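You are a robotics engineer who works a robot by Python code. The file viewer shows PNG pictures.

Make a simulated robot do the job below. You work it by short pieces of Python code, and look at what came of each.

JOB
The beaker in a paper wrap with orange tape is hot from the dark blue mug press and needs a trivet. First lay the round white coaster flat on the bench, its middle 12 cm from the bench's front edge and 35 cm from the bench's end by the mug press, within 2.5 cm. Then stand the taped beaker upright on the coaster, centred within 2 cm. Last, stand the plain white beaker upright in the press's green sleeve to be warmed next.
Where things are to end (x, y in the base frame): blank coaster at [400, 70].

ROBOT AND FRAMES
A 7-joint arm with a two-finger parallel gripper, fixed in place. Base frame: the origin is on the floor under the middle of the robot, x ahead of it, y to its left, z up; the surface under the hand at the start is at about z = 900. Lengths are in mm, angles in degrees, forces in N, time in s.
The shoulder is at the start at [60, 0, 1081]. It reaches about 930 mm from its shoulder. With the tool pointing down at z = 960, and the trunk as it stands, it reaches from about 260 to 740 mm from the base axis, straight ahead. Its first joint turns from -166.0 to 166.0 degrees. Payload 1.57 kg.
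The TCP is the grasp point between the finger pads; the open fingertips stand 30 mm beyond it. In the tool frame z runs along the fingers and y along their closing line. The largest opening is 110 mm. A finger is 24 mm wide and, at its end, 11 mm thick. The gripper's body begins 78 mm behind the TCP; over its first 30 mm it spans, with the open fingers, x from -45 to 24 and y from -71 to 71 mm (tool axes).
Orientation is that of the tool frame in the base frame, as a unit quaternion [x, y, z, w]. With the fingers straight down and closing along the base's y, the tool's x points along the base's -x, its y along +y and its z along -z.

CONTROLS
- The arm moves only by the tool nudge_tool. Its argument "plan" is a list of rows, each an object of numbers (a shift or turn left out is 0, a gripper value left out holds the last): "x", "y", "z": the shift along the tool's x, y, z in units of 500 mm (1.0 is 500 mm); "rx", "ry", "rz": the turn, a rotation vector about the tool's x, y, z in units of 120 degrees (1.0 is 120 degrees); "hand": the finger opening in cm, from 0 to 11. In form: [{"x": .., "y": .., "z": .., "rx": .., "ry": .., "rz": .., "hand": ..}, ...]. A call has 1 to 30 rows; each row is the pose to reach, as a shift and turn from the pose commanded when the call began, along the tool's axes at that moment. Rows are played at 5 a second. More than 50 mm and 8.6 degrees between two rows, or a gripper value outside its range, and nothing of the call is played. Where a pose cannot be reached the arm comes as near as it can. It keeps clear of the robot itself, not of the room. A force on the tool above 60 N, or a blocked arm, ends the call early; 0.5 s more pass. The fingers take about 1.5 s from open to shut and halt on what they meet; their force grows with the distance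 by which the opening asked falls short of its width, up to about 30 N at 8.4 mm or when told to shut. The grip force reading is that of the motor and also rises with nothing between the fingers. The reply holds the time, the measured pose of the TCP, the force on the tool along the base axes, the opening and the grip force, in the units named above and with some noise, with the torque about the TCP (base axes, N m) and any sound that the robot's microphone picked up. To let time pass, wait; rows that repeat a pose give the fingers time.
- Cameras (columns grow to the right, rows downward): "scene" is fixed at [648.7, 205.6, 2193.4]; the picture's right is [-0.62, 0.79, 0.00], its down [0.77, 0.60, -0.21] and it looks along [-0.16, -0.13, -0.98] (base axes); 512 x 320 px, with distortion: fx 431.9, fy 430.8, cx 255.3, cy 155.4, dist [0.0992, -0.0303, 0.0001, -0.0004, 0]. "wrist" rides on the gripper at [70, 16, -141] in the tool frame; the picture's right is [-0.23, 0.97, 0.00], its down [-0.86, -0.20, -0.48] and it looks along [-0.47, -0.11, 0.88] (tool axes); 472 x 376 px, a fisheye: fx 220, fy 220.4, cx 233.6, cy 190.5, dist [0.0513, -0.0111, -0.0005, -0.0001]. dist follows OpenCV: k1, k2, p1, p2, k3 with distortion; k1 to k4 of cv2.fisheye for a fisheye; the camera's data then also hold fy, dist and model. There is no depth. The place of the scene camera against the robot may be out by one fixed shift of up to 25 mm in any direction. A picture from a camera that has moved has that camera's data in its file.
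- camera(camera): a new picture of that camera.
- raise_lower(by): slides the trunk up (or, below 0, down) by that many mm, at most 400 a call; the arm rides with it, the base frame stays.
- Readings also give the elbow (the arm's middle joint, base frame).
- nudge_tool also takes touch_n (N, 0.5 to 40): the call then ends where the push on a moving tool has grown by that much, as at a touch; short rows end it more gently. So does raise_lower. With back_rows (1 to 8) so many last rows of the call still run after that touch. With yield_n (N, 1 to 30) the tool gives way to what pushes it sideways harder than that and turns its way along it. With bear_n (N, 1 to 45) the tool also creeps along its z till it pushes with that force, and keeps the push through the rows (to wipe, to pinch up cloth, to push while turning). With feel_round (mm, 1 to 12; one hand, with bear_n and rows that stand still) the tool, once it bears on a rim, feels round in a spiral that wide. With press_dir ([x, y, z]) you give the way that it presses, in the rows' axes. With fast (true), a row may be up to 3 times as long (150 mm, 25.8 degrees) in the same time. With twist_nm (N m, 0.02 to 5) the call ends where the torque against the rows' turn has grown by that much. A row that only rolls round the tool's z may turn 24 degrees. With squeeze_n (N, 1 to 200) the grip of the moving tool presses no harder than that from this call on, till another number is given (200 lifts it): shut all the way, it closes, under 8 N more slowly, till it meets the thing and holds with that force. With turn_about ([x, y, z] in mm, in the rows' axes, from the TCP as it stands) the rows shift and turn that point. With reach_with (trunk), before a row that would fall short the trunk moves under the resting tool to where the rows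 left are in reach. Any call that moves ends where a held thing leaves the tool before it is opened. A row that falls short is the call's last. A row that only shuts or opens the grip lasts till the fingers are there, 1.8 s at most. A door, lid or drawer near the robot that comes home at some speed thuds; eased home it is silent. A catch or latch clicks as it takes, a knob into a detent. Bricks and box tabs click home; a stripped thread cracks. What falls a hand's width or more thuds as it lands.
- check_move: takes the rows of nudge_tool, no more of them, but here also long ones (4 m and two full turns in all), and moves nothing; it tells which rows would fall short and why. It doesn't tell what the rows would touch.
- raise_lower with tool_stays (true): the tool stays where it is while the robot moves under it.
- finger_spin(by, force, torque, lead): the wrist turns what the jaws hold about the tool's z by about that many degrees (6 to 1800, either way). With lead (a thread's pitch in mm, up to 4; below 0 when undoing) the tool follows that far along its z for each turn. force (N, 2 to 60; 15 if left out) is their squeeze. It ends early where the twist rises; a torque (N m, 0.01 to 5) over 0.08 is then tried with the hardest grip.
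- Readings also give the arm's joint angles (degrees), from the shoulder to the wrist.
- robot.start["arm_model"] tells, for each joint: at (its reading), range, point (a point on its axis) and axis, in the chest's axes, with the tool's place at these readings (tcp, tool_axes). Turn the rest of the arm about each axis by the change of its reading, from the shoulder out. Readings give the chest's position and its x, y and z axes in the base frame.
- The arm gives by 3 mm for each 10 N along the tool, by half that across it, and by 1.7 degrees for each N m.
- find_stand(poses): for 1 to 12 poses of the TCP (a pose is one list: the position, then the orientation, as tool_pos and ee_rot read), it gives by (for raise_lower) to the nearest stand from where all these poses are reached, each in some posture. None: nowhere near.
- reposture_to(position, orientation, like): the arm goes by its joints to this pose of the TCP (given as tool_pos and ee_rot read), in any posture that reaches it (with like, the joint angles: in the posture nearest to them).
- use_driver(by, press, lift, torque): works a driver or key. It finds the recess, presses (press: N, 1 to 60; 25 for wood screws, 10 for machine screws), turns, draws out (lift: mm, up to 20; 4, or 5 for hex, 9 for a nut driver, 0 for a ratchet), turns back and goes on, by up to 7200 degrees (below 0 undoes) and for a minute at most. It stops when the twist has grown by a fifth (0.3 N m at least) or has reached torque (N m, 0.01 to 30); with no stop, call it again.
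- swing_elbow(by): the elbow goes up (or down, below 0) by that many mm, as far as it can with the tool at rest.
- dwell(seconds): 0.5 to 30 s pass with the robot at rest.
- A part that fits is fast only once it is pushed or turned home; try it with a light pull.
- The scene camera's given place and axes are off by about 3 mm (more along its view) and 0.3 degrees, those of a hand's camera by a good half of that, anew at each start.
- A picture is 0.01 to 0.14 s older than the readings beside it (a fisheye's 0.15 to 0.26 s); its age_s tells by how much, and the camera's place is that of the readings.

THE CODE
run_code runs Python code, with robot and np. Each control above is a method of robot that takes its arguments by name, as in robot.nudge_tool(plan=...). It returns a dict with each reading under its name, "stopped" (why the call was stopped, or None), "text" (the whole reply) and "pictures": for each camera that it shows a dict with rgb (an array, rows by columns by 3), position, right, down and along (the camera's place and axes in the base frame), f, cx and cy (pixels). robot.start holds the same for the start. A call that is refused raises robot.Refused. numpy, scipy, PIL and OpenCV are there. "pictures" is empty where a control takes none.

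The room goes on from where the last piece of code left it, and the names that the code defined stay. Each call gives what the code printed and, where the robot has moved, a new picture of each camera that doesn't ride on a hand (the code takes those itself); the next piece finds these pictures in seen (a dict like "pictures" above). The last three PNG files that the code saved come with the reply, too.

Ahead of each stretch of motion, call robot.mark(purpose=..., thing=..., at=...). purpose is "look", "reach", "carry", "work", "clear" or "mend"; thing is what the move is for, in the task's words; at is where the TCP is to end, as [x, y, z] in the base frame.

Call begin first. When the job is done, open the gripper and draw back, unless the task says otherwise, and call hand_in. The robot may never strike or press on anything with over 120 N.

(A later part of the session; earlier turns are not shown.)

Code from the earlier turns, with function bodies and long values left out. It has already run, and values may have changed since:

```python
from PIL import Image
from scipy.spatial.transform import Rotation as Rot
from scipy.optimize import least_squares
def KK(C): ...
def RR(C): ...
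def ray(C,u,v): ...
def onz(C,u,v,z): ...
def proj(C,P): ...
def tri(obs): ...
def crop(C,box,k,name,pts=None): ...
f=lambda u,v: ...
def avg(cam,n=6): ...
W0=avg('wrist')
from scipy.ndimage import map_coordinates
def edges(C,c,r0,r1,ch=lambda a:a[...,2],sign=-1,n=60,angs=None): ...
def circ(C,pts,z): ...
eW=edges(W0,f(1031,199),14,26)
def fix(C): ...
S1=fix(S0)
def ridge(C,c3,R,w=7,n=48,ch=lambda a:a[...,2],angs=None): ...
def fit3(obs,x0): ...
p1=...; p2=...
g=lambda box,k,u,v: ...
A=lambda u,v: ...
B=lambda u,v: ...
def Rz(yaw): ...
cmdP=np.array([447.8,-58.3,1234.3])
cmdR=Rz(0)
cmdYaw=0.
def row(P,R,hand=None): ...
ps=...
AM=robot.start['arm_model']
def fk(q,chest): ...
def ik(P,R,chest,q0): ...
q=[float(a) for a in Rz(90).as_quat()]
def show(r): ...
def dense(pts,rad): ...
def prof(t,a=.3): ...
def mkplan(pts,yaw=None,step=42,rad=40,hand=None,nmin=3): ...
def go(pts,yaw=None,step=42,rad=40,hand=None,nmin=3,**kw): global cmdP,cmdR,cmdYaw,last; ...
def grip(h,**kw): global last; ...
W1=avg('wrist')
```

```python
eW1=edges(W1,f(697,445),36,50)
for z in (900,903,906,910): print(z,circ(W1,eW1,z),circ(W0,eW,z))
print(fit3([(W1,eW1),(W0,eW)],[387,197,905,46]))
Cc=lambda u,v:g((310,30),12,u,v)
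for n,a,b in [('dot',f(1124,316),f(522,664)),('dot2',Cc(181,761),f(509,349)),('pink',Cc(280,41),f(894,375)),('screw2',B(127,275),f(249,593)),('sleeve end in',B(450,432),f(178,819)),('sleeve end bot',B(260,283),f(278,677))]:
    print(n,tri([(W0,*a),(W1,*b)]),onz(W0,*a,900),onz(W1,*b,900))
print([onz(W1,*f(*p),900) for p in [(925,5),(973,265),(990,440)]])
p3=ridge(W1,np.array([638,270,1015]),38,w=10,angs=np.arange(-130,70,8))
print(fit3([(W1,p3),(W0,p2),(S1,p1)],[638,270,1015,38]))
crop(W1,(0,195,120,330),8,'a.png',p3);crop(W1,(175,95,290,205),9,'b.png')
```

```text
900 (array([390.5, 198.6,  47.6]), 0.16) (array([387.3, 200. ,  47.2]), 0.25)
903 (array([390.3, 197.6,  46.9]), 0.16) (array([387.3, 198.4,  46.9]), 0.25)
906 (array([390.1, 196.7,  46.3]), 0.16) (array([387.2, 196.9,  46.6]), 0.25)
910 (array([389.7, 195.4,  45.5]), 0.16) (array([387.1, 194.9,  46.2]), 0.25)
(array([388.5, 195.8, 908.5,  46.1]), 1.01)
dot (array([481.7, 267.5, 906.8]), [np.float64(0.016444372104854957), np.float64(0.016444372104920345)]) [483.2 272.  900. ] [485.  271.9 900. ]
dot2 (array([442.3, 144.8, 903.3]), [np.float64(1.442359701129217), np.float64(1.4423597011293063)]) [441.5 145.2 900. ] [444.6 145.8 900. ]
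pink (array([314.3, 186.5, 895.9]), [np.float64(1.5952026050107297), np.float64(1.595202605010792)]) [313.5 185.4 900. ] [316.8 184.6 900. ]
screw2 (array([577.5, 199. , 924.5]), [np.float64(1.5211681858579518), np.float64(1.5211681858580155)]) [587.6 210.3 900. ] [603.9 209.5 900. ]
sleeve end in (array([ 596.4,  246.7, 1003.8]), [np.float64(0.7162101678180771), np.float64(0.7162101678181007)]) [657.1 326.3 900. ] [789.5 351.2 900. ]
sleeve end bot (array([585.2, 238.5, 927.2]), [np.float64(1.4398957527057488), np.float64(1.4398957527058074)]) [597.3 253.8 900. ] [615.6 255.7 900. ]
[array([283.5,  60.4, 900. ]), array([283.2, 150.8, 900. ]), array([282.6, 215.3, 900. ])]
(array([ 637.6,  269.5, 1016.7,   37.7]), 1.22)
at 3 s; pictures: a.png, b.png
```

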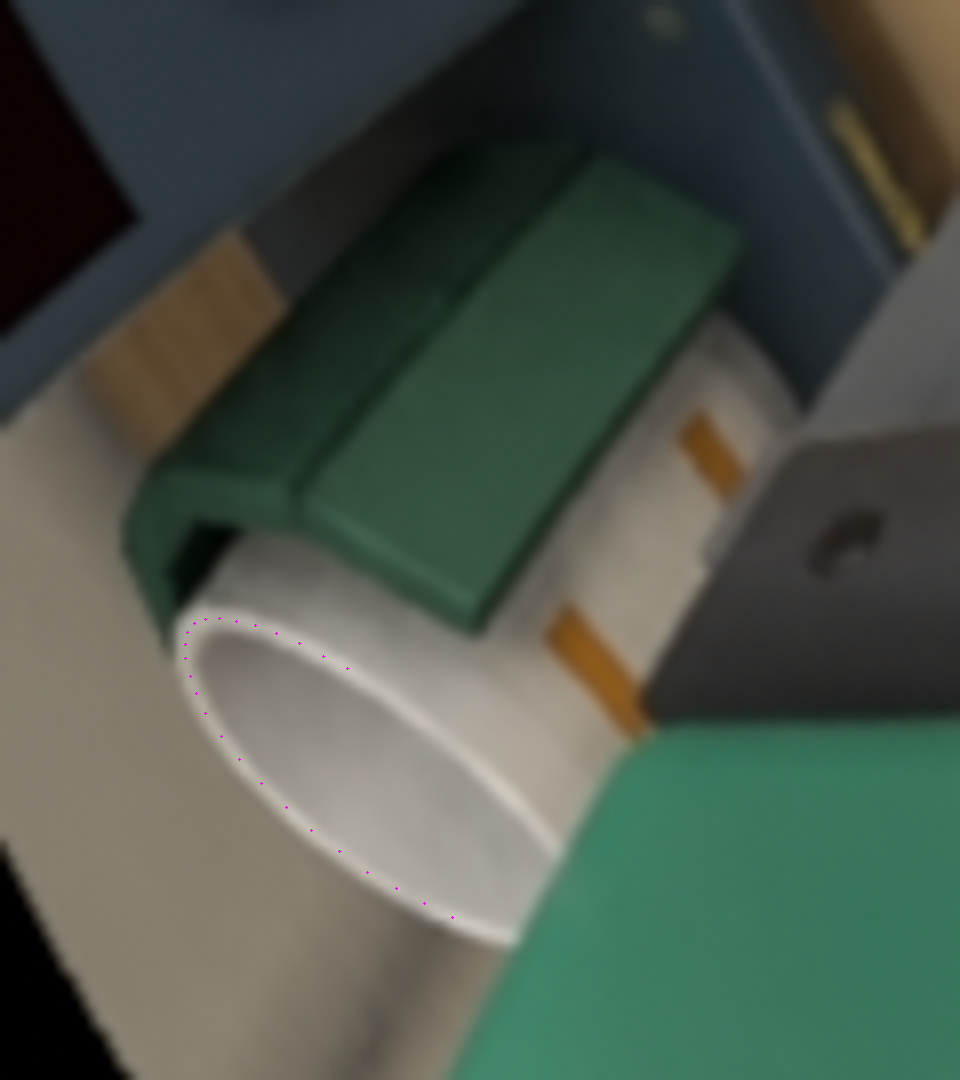

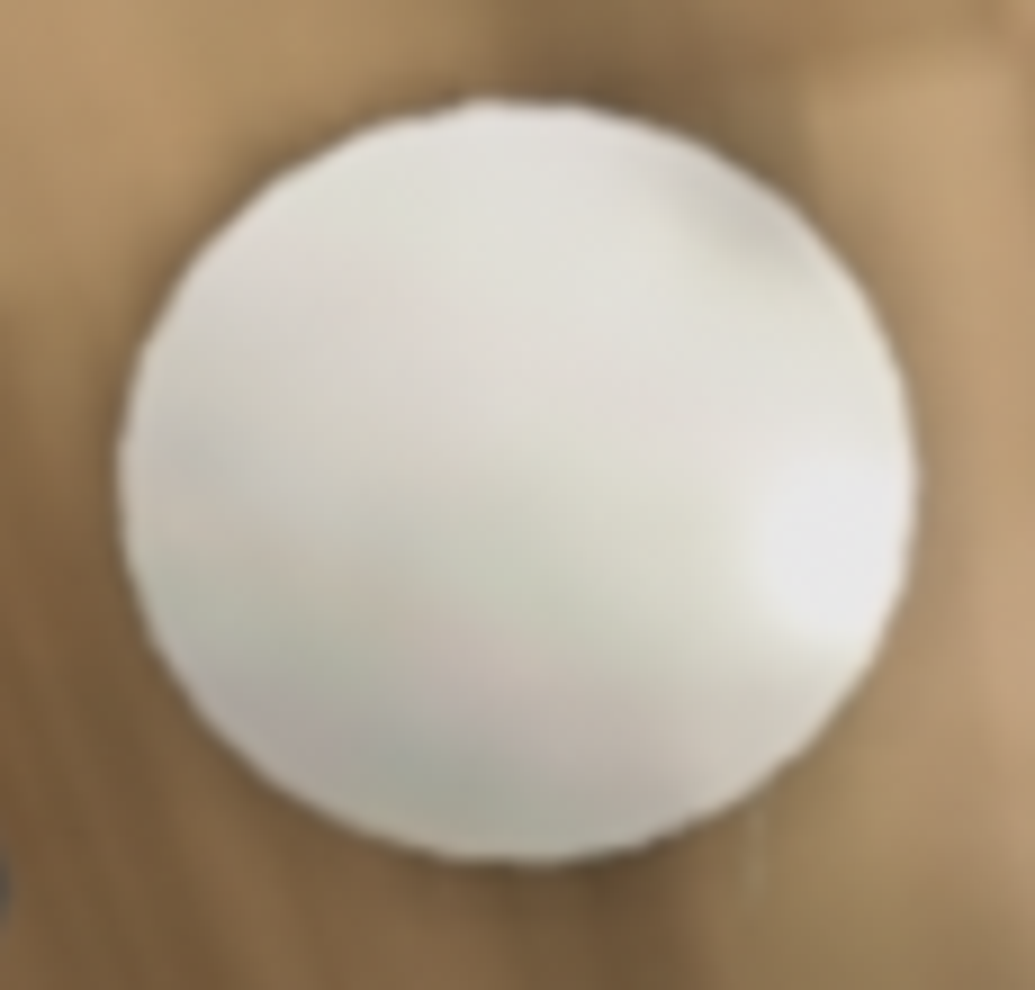

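```python
robot.mark(purpose='reach',thing='round white coaster',at=[388.5,196.5,931])
go([(388.3,196.5,930.8)],step=25,touch_n=4)
W2=avg('wrist',3)
crop(W2,(130,70,340,240),6,'w.png')
e=edges(W2,proj(W2,[388.5,196.5,906])[0],45,62,angs=list(range(20,140,6))+list(range(200,325,6)))
print(fit3([(W2,e),(W1,eW1)],[388,196,906,46]))
```

```text
{'time_s': 6.3, 'tool_pos': [388.4, 196.8, 935.9], 'ee_rot': [0.708, -0.706, 0.0, 0.0], 'contact_force': [-0.3, 0.3, 0.9], 'torque': [0.01, -0.02, -0.01], 'finger_gap': 109.9, 'grip_force': 0.1, 'stopped': "stopped in row 3: the force on the tool changed by as much as was asked; the commanded pose now lies on the row's line, as far along as the tool got", 'chest position': [0.2, 0.5, 1081.1]}
resync [388.3 196.5 930.8]
(array([385.1, 176.4, 969.3,  32.9]), 2.17)
at 6 s; pictures: scene, w.png
```

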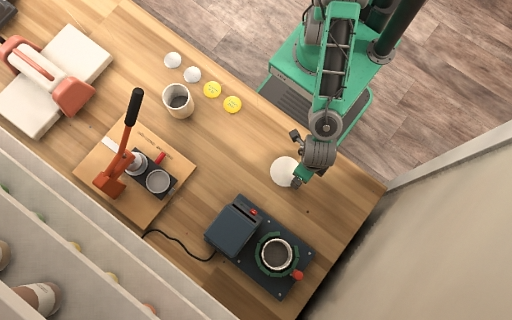

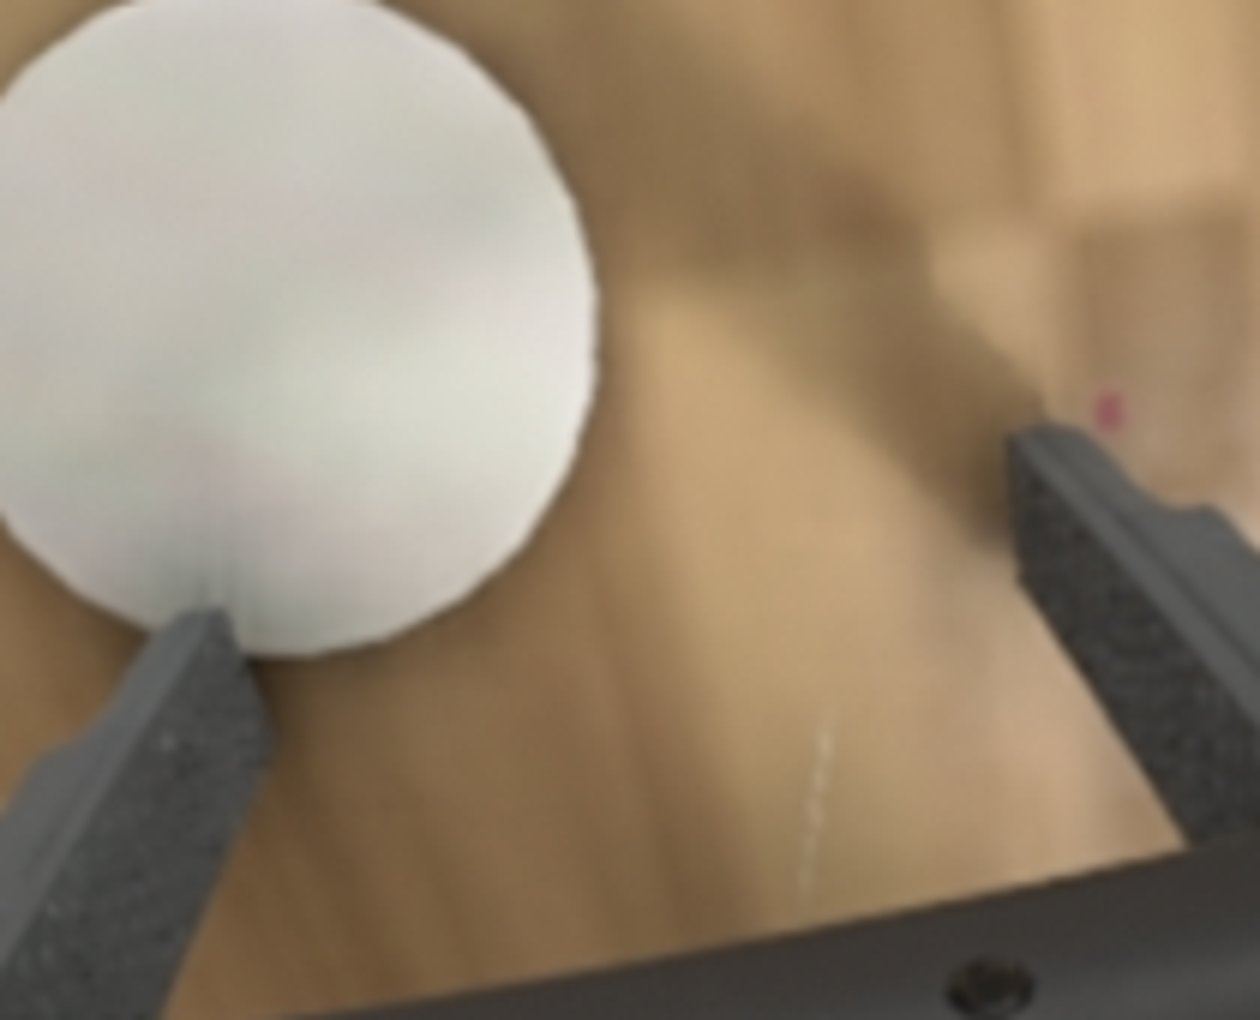

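```python
def redge(C,c3,R,w=7,angs=None,ch=lambda a:a[...,2],sign=-1):
    g=ch(C['rgb'].astype(float));out=[]
    for a in np.radians(np.arange(0,360,6) if angs is None else angs):
        r=np.arange(R-w,R+w,.1);P=np.c_[c3[0]+r*np.cos(a),c3[1]+r*np.sin(a),np.full(len(r),c3[2])]
        uv=proj(C,P);p=map_coordinates(g,[uv[:,1],uv[:,0]],order=3);out.append(uv[np.argmax(np.gradient(p)*sign)])
    return np.array(out)
W2=avg('wrist',3);S2=fix(avg('scene',3))
c=onz(W2,130+255/6,70+320/6,906);print(c)
e=redge(W2,c,46,10);print(circ(W2,e,906))
Image.fromarray(W2['rgb']).resize((1416,1128),Image.LANCZOS).save('w.png')
Image.fromarray(S2['rgb']).resize((1536,960),Image.LANCZOS).save('s.png')
print(circ(S2,ridge(S2,[461,-233.6,993],38),993),circ(S2,ridge(S2,[638,270,1016],38),1016))
```

```text
[428.7 146.1 906. ]
(array([431.1, 147.4,  46.5]), 0.9)
(array([ 461.1, -233.5,   37.9]), 0.37) (array([637.5, 269.9,  38.1]), 0.3)
at 6 s; pictures: w.png, s.png
```

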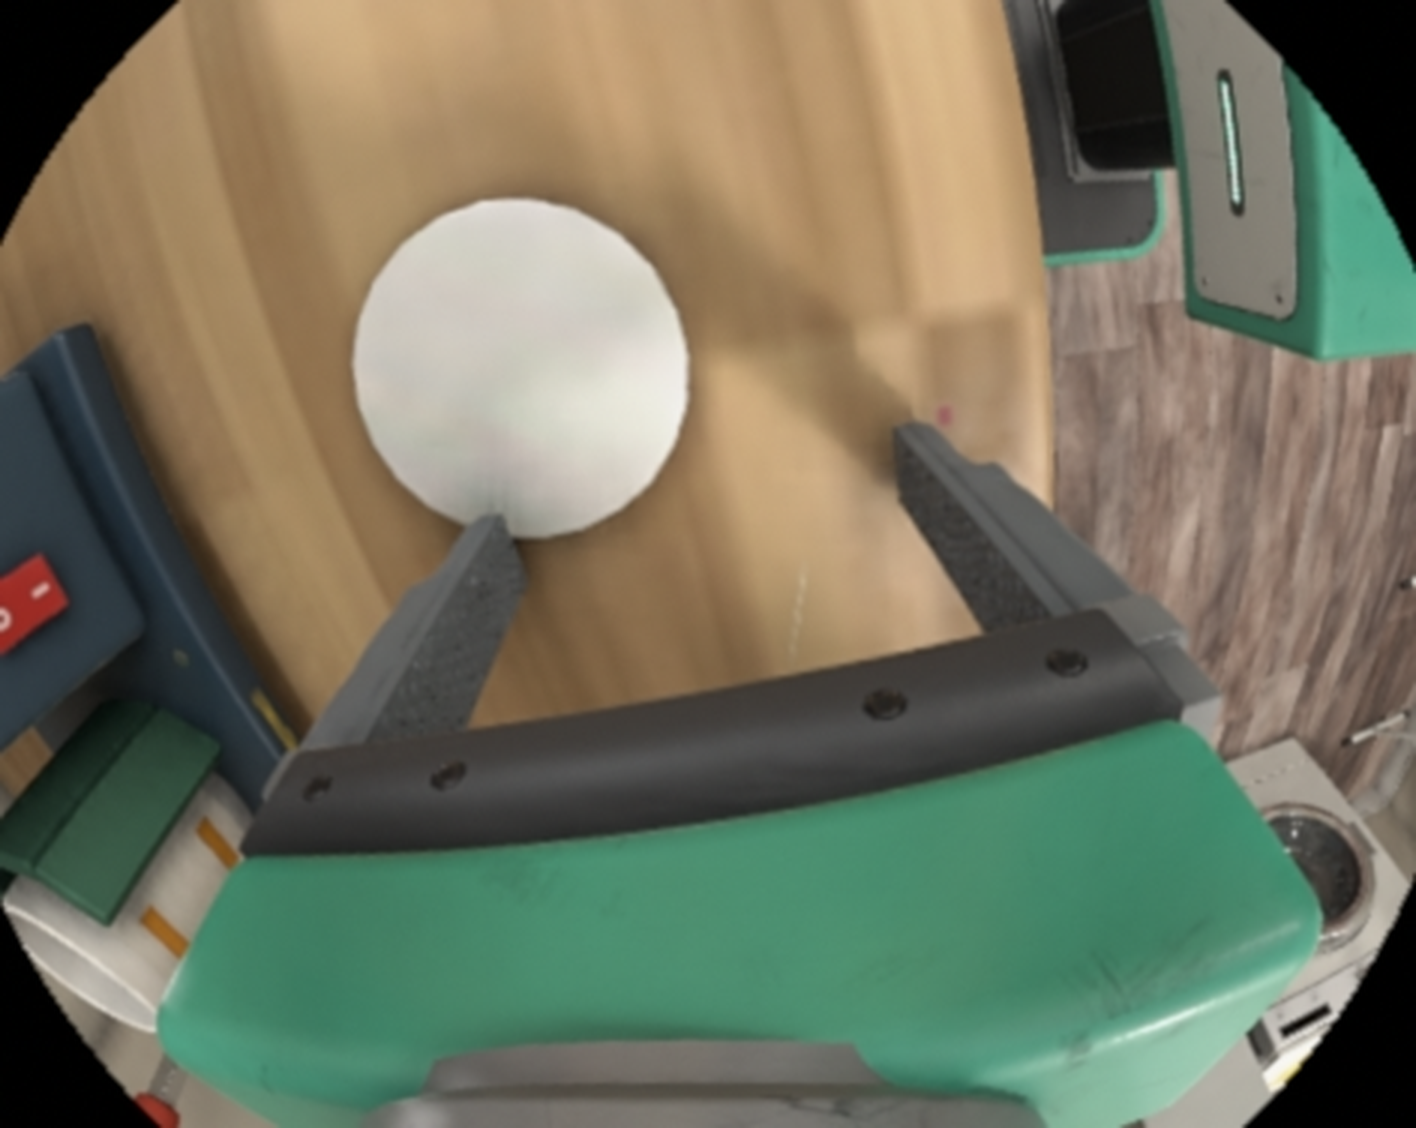

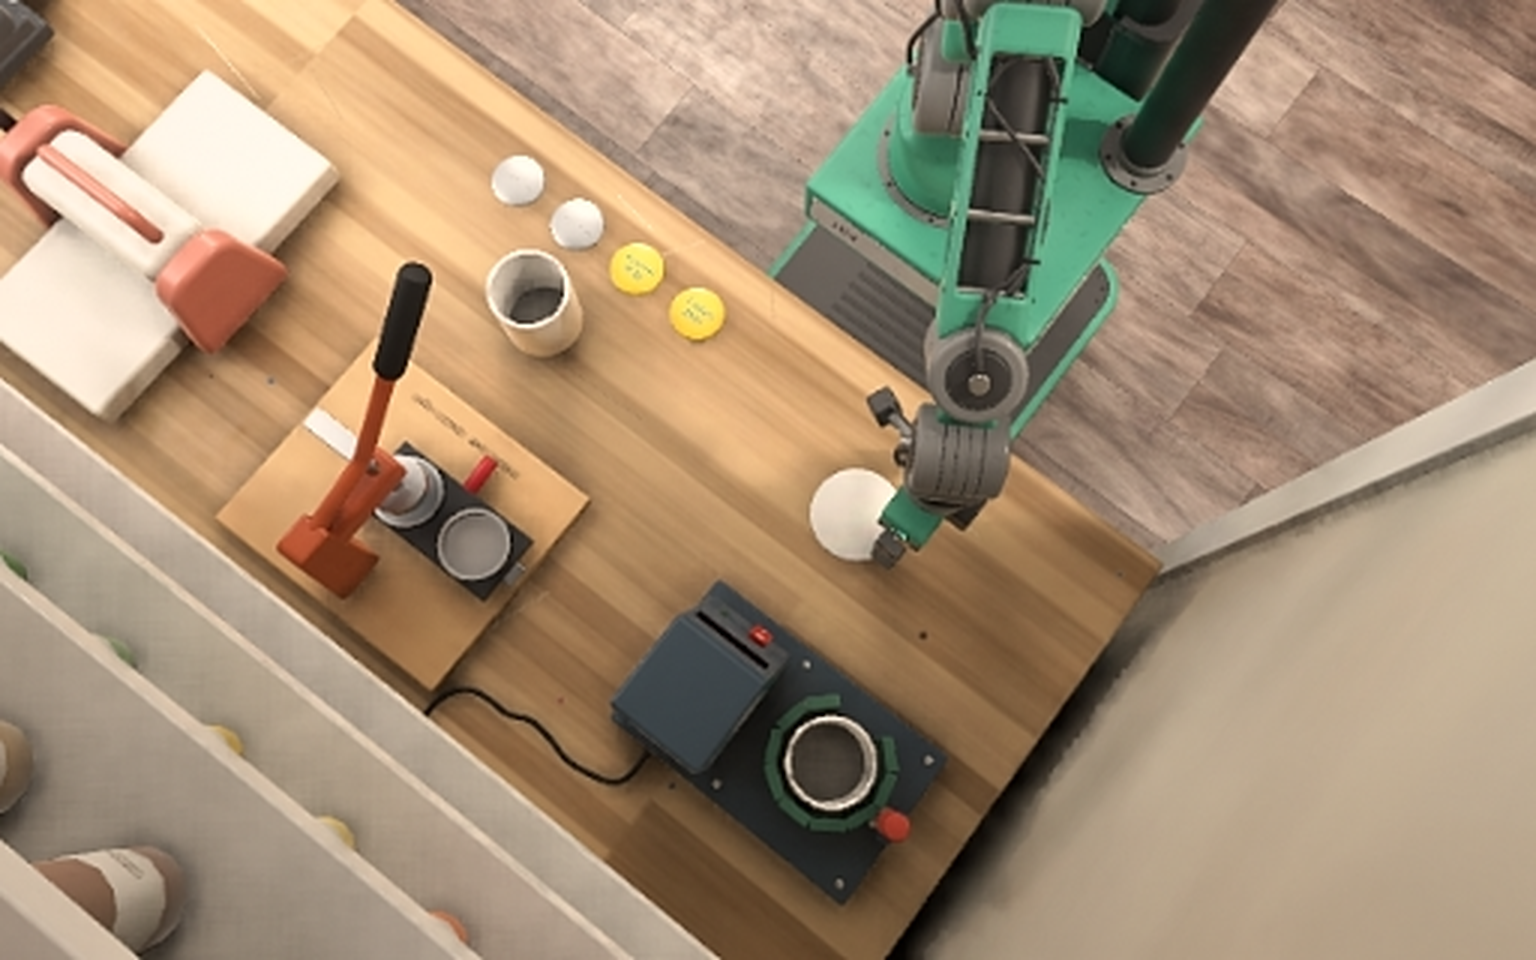

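```python
robot.mark(purpose='mend',thing='round white coaster',at=[430,147.3,942])
go([(388.4,196.8,956),(430,147.3,956),(430,147.3,942)],step=18,rad=16)
W3=avg('wrist',3)
e=redge(W3,[430.5,147.4,906],46,7);cc,sd=circ(W3,e,906);print(cc,sd)
crop(W3,(130,70,340,240),6,'w.png',e)
```

```text
{'time_s': 8.1, 'tool_pos': [429.0, 146.2, 942.3], 'ee_rot': [0.708, -0.707, 0.0, 0.002], 'contact_force': [-0.5, -0.3, -0.3], 'torque': [0.03, 0.01, 0.02], 'finger_gap': 109.9, 'grip_force': 0.0, 'stopped': None, 'chest position': [0.3, 0.5, 1081.1]}
[429.8 148.1  45.7] 0.19
at 8 s; pictures: scene, w.png
```

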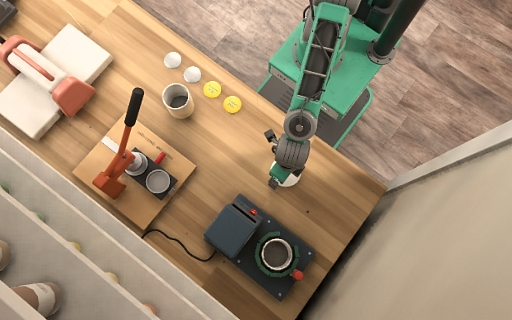

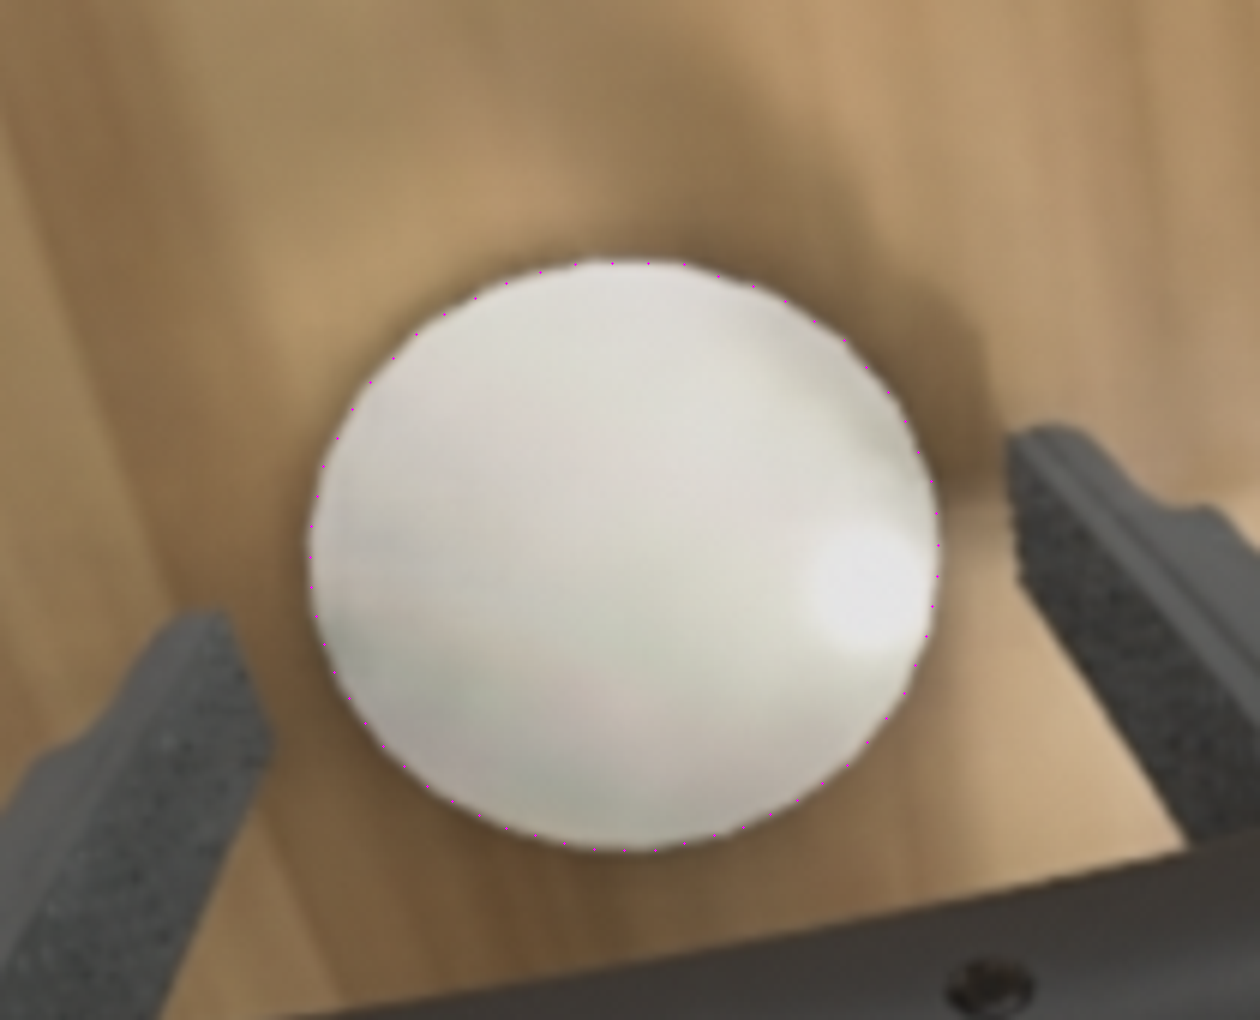

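```python
tips=np.array([onz(W3,*g((130,70),6,*p),912.3) for p in [(222,612),(275,745),(1005,440),(1018,580)]]);print(tips,tips.mean(0))
robot.mark(purpose='reach',thing='round white coaster',at=[430,148,931])
go([(430,148.5,930.7)],step=10,nmin=2,touch_n=4)
W4=avg('wrist',2)
cc,sd=circ(W4,redge(W4,[430,148,906],46,6),906);print(cc,sd)
if sd<.8 and np.linalg.norm(cc[:2]-last['tool_pos'][:2])<4 and last['tool_pos'][2]<932.5:
    grip(0,squeeze_n=15)
W4=avg('wrist',2);crop(W4,(130,70,340,240),6,'w.png')
```

```text
[[486.2 136.5 912.3]
 [486.  159.  912.3]
 [374.2 136.5 912.3]
 [374.6 157.4 912.3]] [430.2 147.4 912.3]
{'time_s': 9.0, 'tool_pos': [429.7, 148.4, 931.6], 'ee_rot': [0.708, -0.707, 0.001, 0.001], 'contact_force': [-0.1, 0.2, -0.3], 'torque': [0.02, -0.02, 0.0], 'finger_gap': 109.9, 'grip_force': 0.0, 'stopped': None, 'chest position': [0.3, 0.5, 1081.1]}
[429.9 148.3  46.3] 0.19
{'time_s': 10.2, 'tool_pos': [429.7, 148.6, 931.4], 'ee_rot': [0.708, -0.707, 0.001, 0.002], 'contact_force': [-0.4, 0.2, -0.1], 'torque': [-0.01, 0.05, 0.01], 'finger_gap': 92.5, 'grip_force': 14.1, 'stopped': None, 'chest position': [0.2, 0.5, 1081.1]}
at 10 s; pictures: scene, w.png
```

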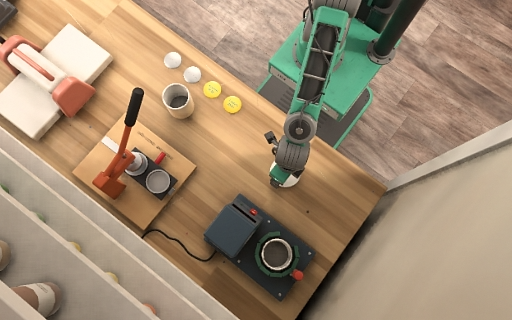

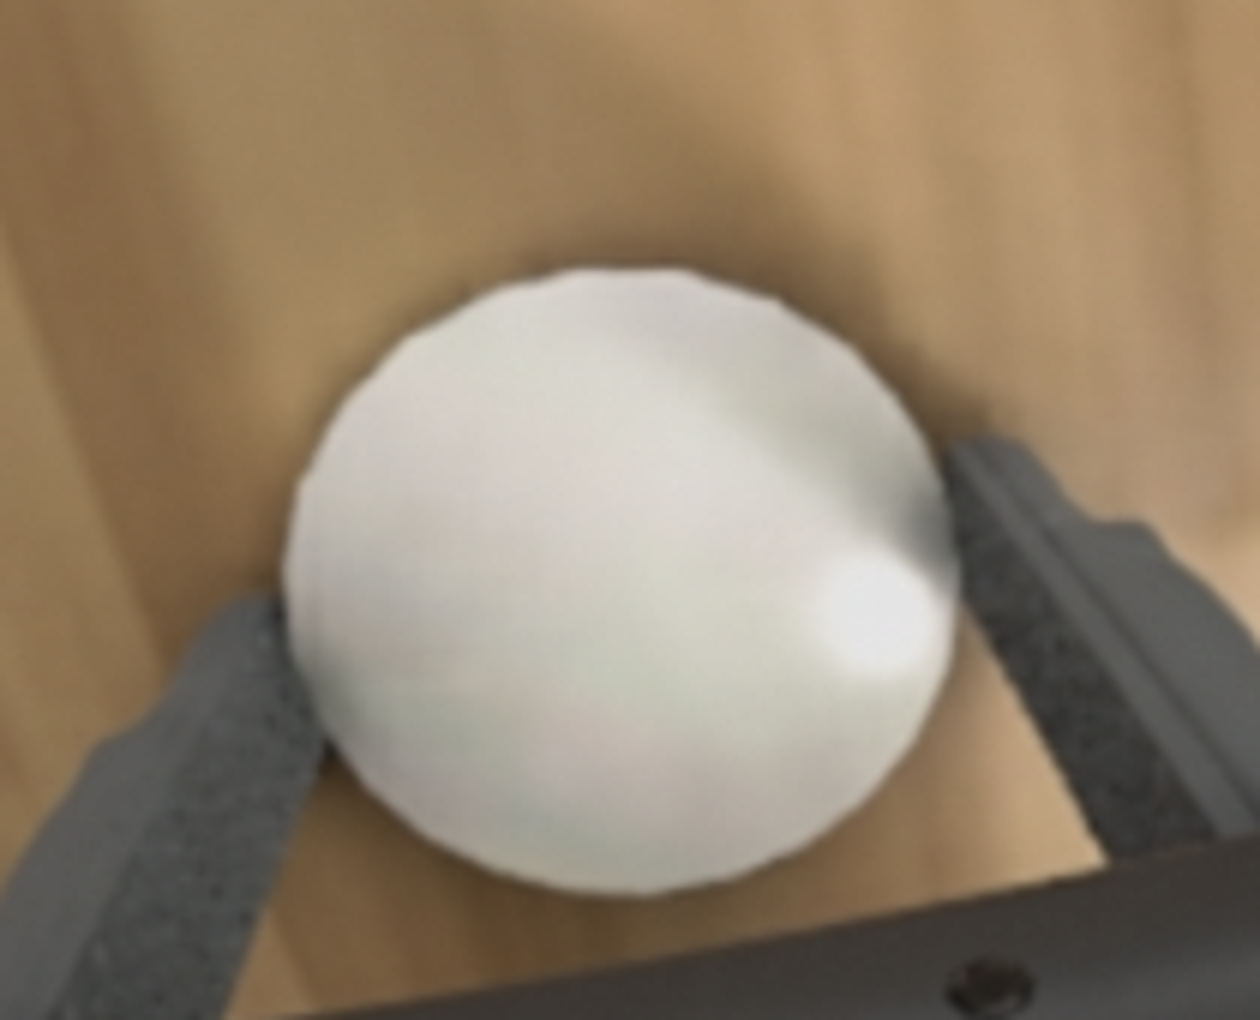

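```python
robot.mark(purpose='carry',thing='round white coaster',at=[400,70,931])
go([(430,148.5,955),(400,70,955),(400,70,931)],step=18,rad=20)
W5=avg('wrist',2);crop(W5,(130,70,340,240),6,'w.png')
print(circ(W5,redge(W5,[400,70,906],46,6),906))
```

```text
{'time_s': 12.4, 'tool_pos': [399.9, 69.6, 932.4], 'ee_rot': [0.708, -0.707, 0.001, 0.002], 'contact_force': [-0.1, -1.0, -0.4], 'torque': [0.0, -0.02, 0.04], 'finger_gap': 92.4, 'grip_force': 13.5, 'stopped': None, 'chest position': [0.3, 0.5, 1081.1]}
(array([399.9,  70.3,  46.6]), 0.2)
at 12 s; pictures: scene, w.png
```

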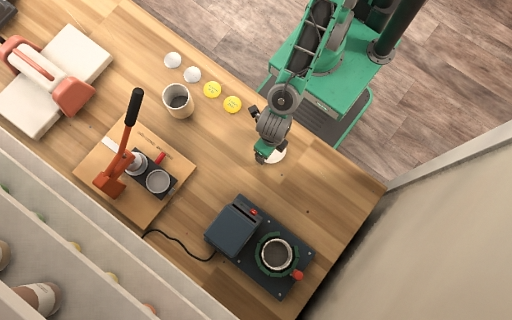

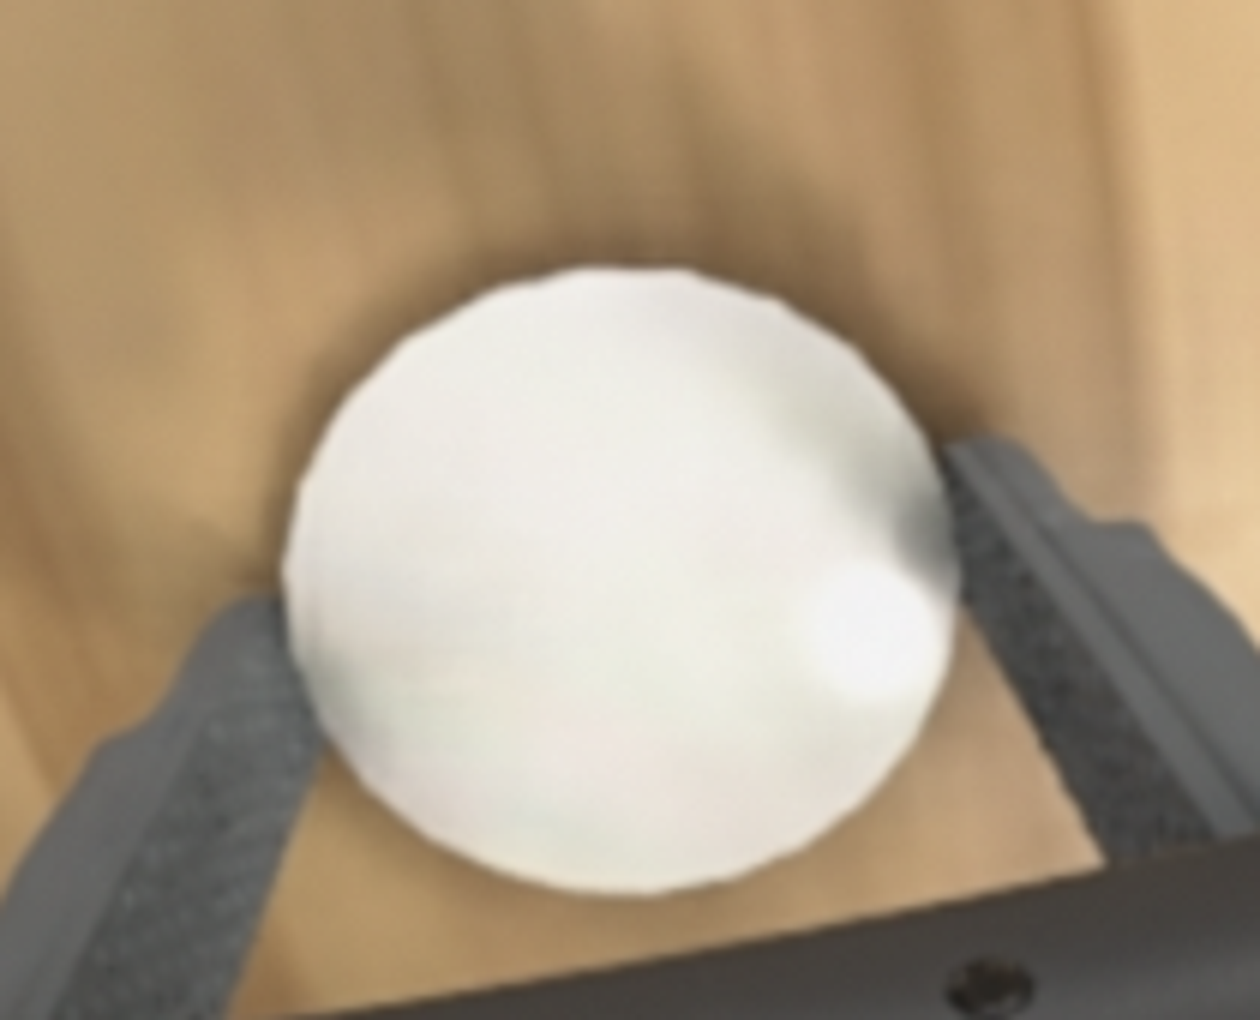

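```python
robot.mark(purpose='clear',thing='round white coaster',at=[400,70,1026])
grip(102)
last=robot.raise_lower(by=95);show(last);cmdP=cmdP+[0,0,95]
W6=avg('wrist',3);S6=fix(avg('scene',3))
print(circ(W6,redge(W6,[400,70,906],46,6),906),last['joint angles'])
crop(S1,(170,15,260,130),9,'a.png');crop(S2,(275,115,350,195),12,'b.png')
Image.fromarray(W6['rgb']).resize((1416,1128),Image.LANCZOS).save('w.png')
```

```text
{'time_s': 13.1, 'tool_pos': [399.9, 69.7, 932.5], 'ee_rot': [0.708, -0.707, 0.001, 0.002], 'contact_force': [0.8, -0.7, -0.2], 'torque': [0.0, 0.02, -0.03], 'finger_gap': 102.3, 'grip_force': 0.1, 'stopped': None, 'chest position': [0.2, 0.5, 1081.1]}
{'time_s': 14.9, 'tool_pos': [399.2, 68.7, 1026.7], 'ee_rot': [0.708, -0.707, 0.001, 0.002], 'contact_force': [0.7, -0.4, -0.5], 'torque': [-0.03, 0.02, 0.01], 'finger_gap': 102.3, 'grip_force': 0.1, 'stopped': None, 'chest position': [-0.5, -0.4, 1176.5]}
(array([401.7,  70.1,  46.6]), 0.16) [-11.8, -12.1, 24.3, 116.8, 0.2, 51.2, -78.5]
at 15 s; pictures: scene, a.png, b.png, w.png
```

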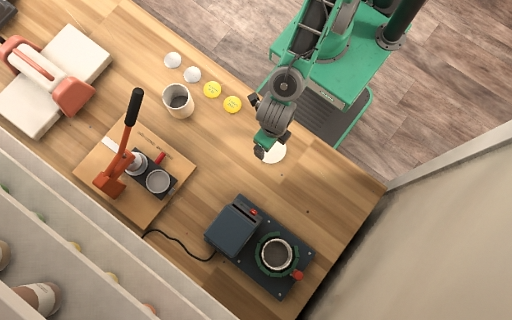

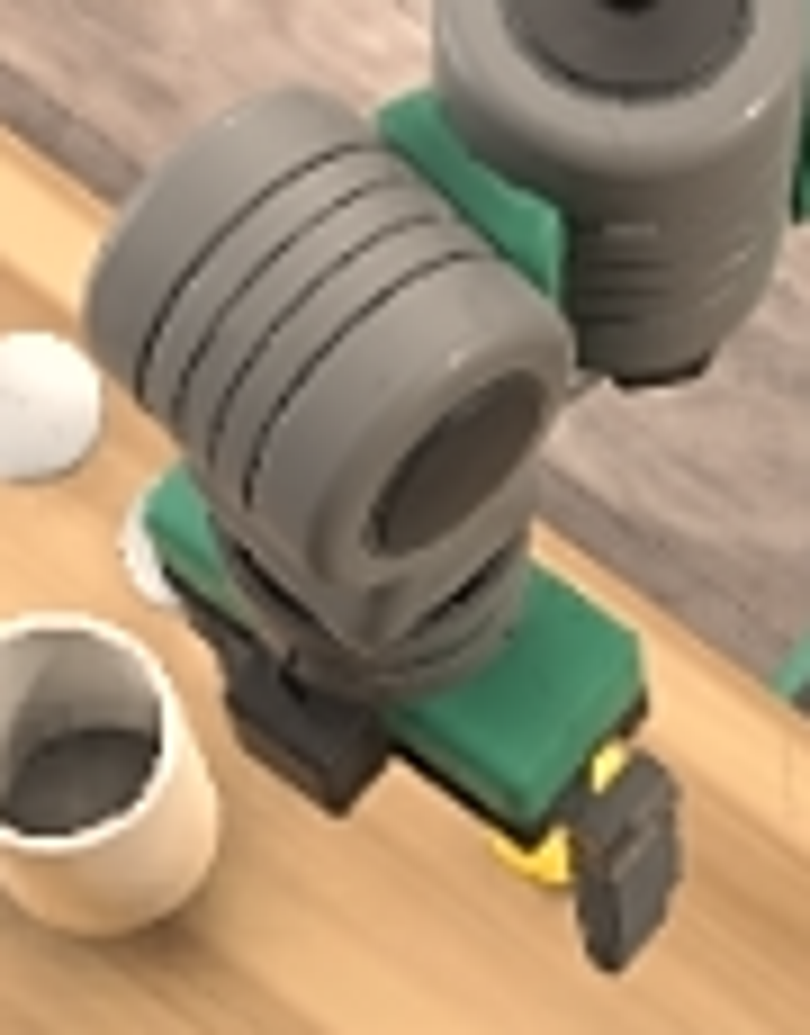

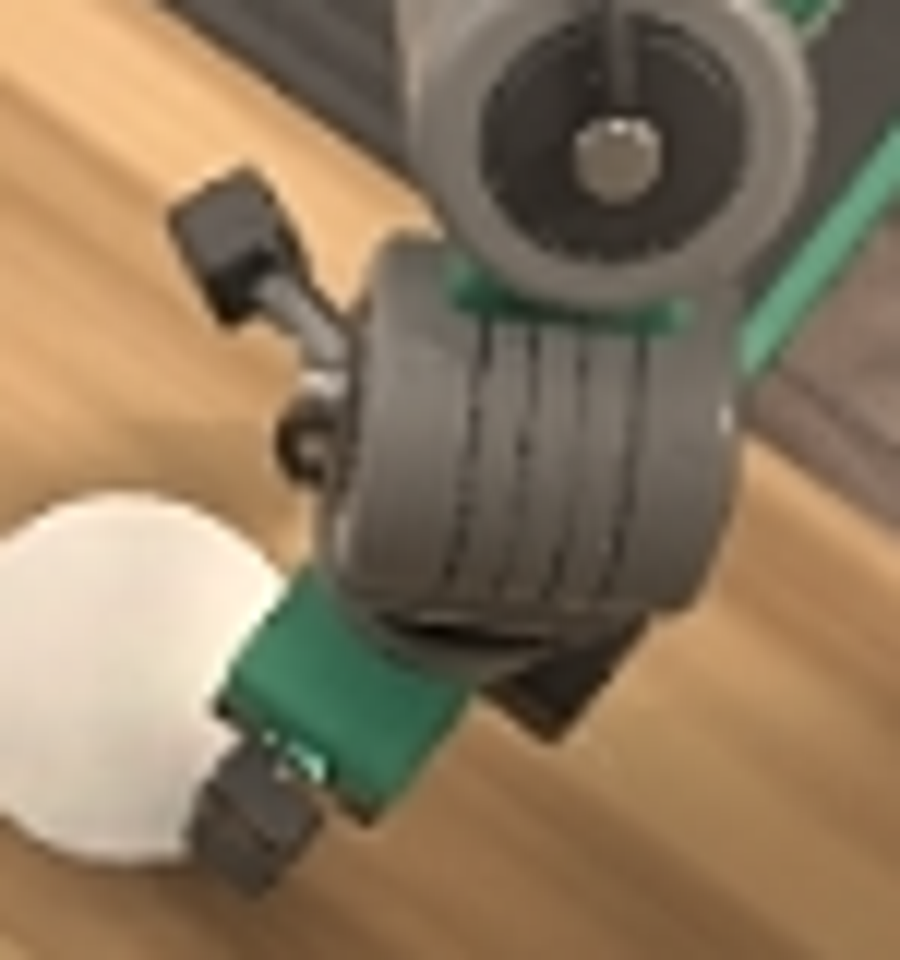

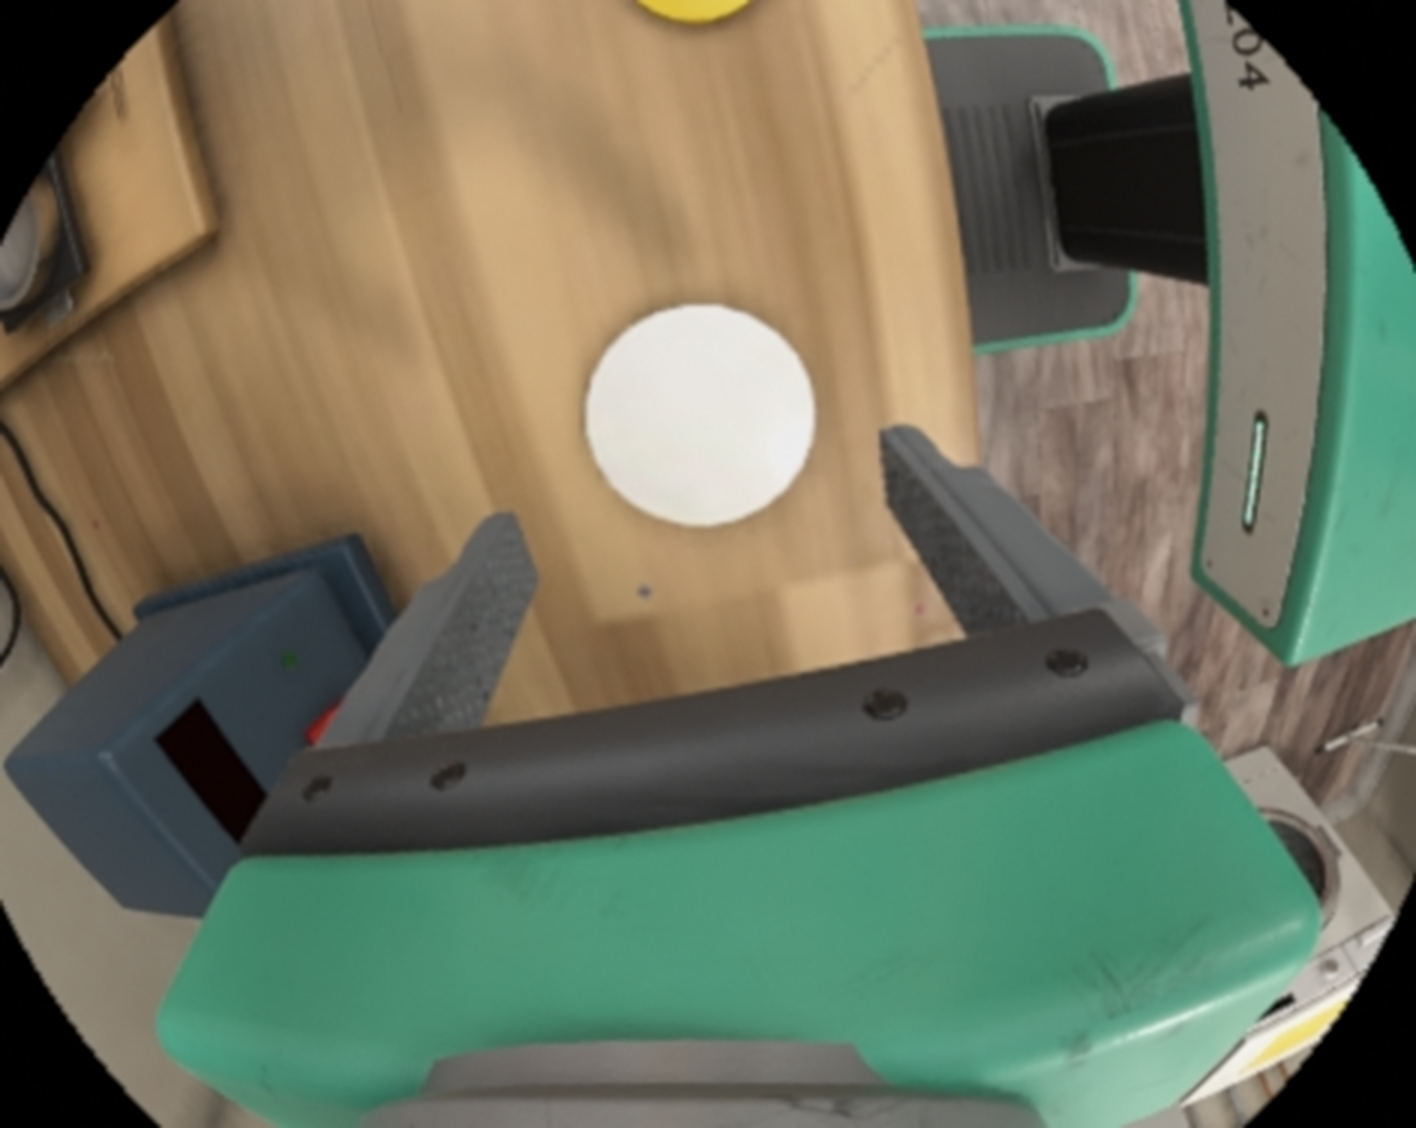

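```python
def intool(C,P,yaw):
    R=Rz(yaw).inv();D=dict(C);D['position']=R.apply(C['position']-np.array(P))
    for k in ['right','down','along']:D[k]=R.apply(C[k])
    return D
T1=intool(S1,(447.6,-58.3,1234.6),0);T2=intool(S2,(388.4,196.8,935.9),90)
a_=lambda u,v:g((170,15),9,u,v);b_=lambda u,v:g((275,115),12,u,v)
print('box bottom',tri([(T1,*a_(235,735)),(T2,*b_(550,742))]))
print('rail corner',tri([(T1,*a_(162,580)),(T2,*b_(368,825))]))
for z in (-80,-100,-120):print(z,onz(T1,*a_(235,735),z),onz(T1,*a_(340,815),z),onz(T1,*a_(228,690),z),onz(T1,*a_(330,770),z),onz(T2,*b_(550,742),z))
for a,b in [((255,205),(110,755)),((70,435),(8,765)),((295,622),(125,908))]: print(tri([(S1,*A(*a)),(W6,*f(*b))]))
print(robot.check_move(plan=[row(p,Rz(90)) for p in [(520,250,1100),(638,270,1090),(638,270,1030),(638,270,1150)]])['text'])
```

```text
box bottom (array([-43.3, -14.7, -97.3]), [np.float64(1.1148765160409557), np.float64(1.1148765160409744)])
rail corner (array([-22.7, -54.3, -91.5]), [np.float64(1.534084765770644), np.float64(1.5340847657706478)])
-80 [-41.  -20.9 -80. ] [-41.1  11.2 -80. ] [-33.3 -29.3 -80. ] [-33.9   2.3 -80. ] [-42.6 -10.5 -80. ]
-100 [ -44.9  -14.2 -100. ] [ -44.9   17.2 -100. ] [ -37.4  -22.4 -100. ] [ -37.9    8.5 -100. ] [ -42.2  -14.9 -100. ]
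-120 [ -48.7   -7.4 -120. ] [ -48.8   23.2 -120. ] [ -41.4  -15.5 -120. ] [ -42.    14.7 -120. ] [ -41.8  -19.3 -120. ]
(array([ 620.9,   88.5, 1046.2]), [np.float64(0.11388293169270888), np.float64(0.11388293169272895)])
(array([ 715.7,   88.2, 1046.7]), [np.float64(0.12363663704453112), np.float64(0.12363663704459005)])
(array([ 717.3,  181.9, 1048.5]), [np.float64(0.9718956161633123), np.float64(0.9718956161632079)])
every row is in reach
at 15 s; pictures: scene
```

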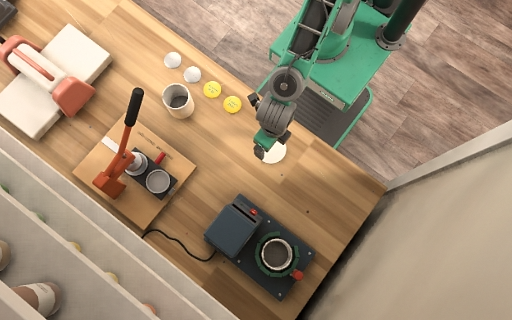

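```python
robot.mark(purpose='reach',thing='taped beaker',at=[638,270,1035])
go([(520,262,1082),(638,270,1072)],rad=110,step=42)
W7=avg('wrist',4)
Image.fromarray(W7['rgb']).resize((1416,1128),Image.LANCZOS).save('w.png')
```

```text
{'time_s': 17.5, 'tool_pos': [636.1, 271.6, 1072.2], 'ee_rot': [0.708, -0.707, 0.001, 0.002], 'contact_force': [0.0, 0.1, -0.7], 'torque': [0.02, 0.04, 0.0], 'finger_gap': 102.3, 'grip_force': 0.0, 'stopped': None, 'chest position': [-0.3, -0.3, 1176.5]}
at 17 s; pictures: scene, w.png
```

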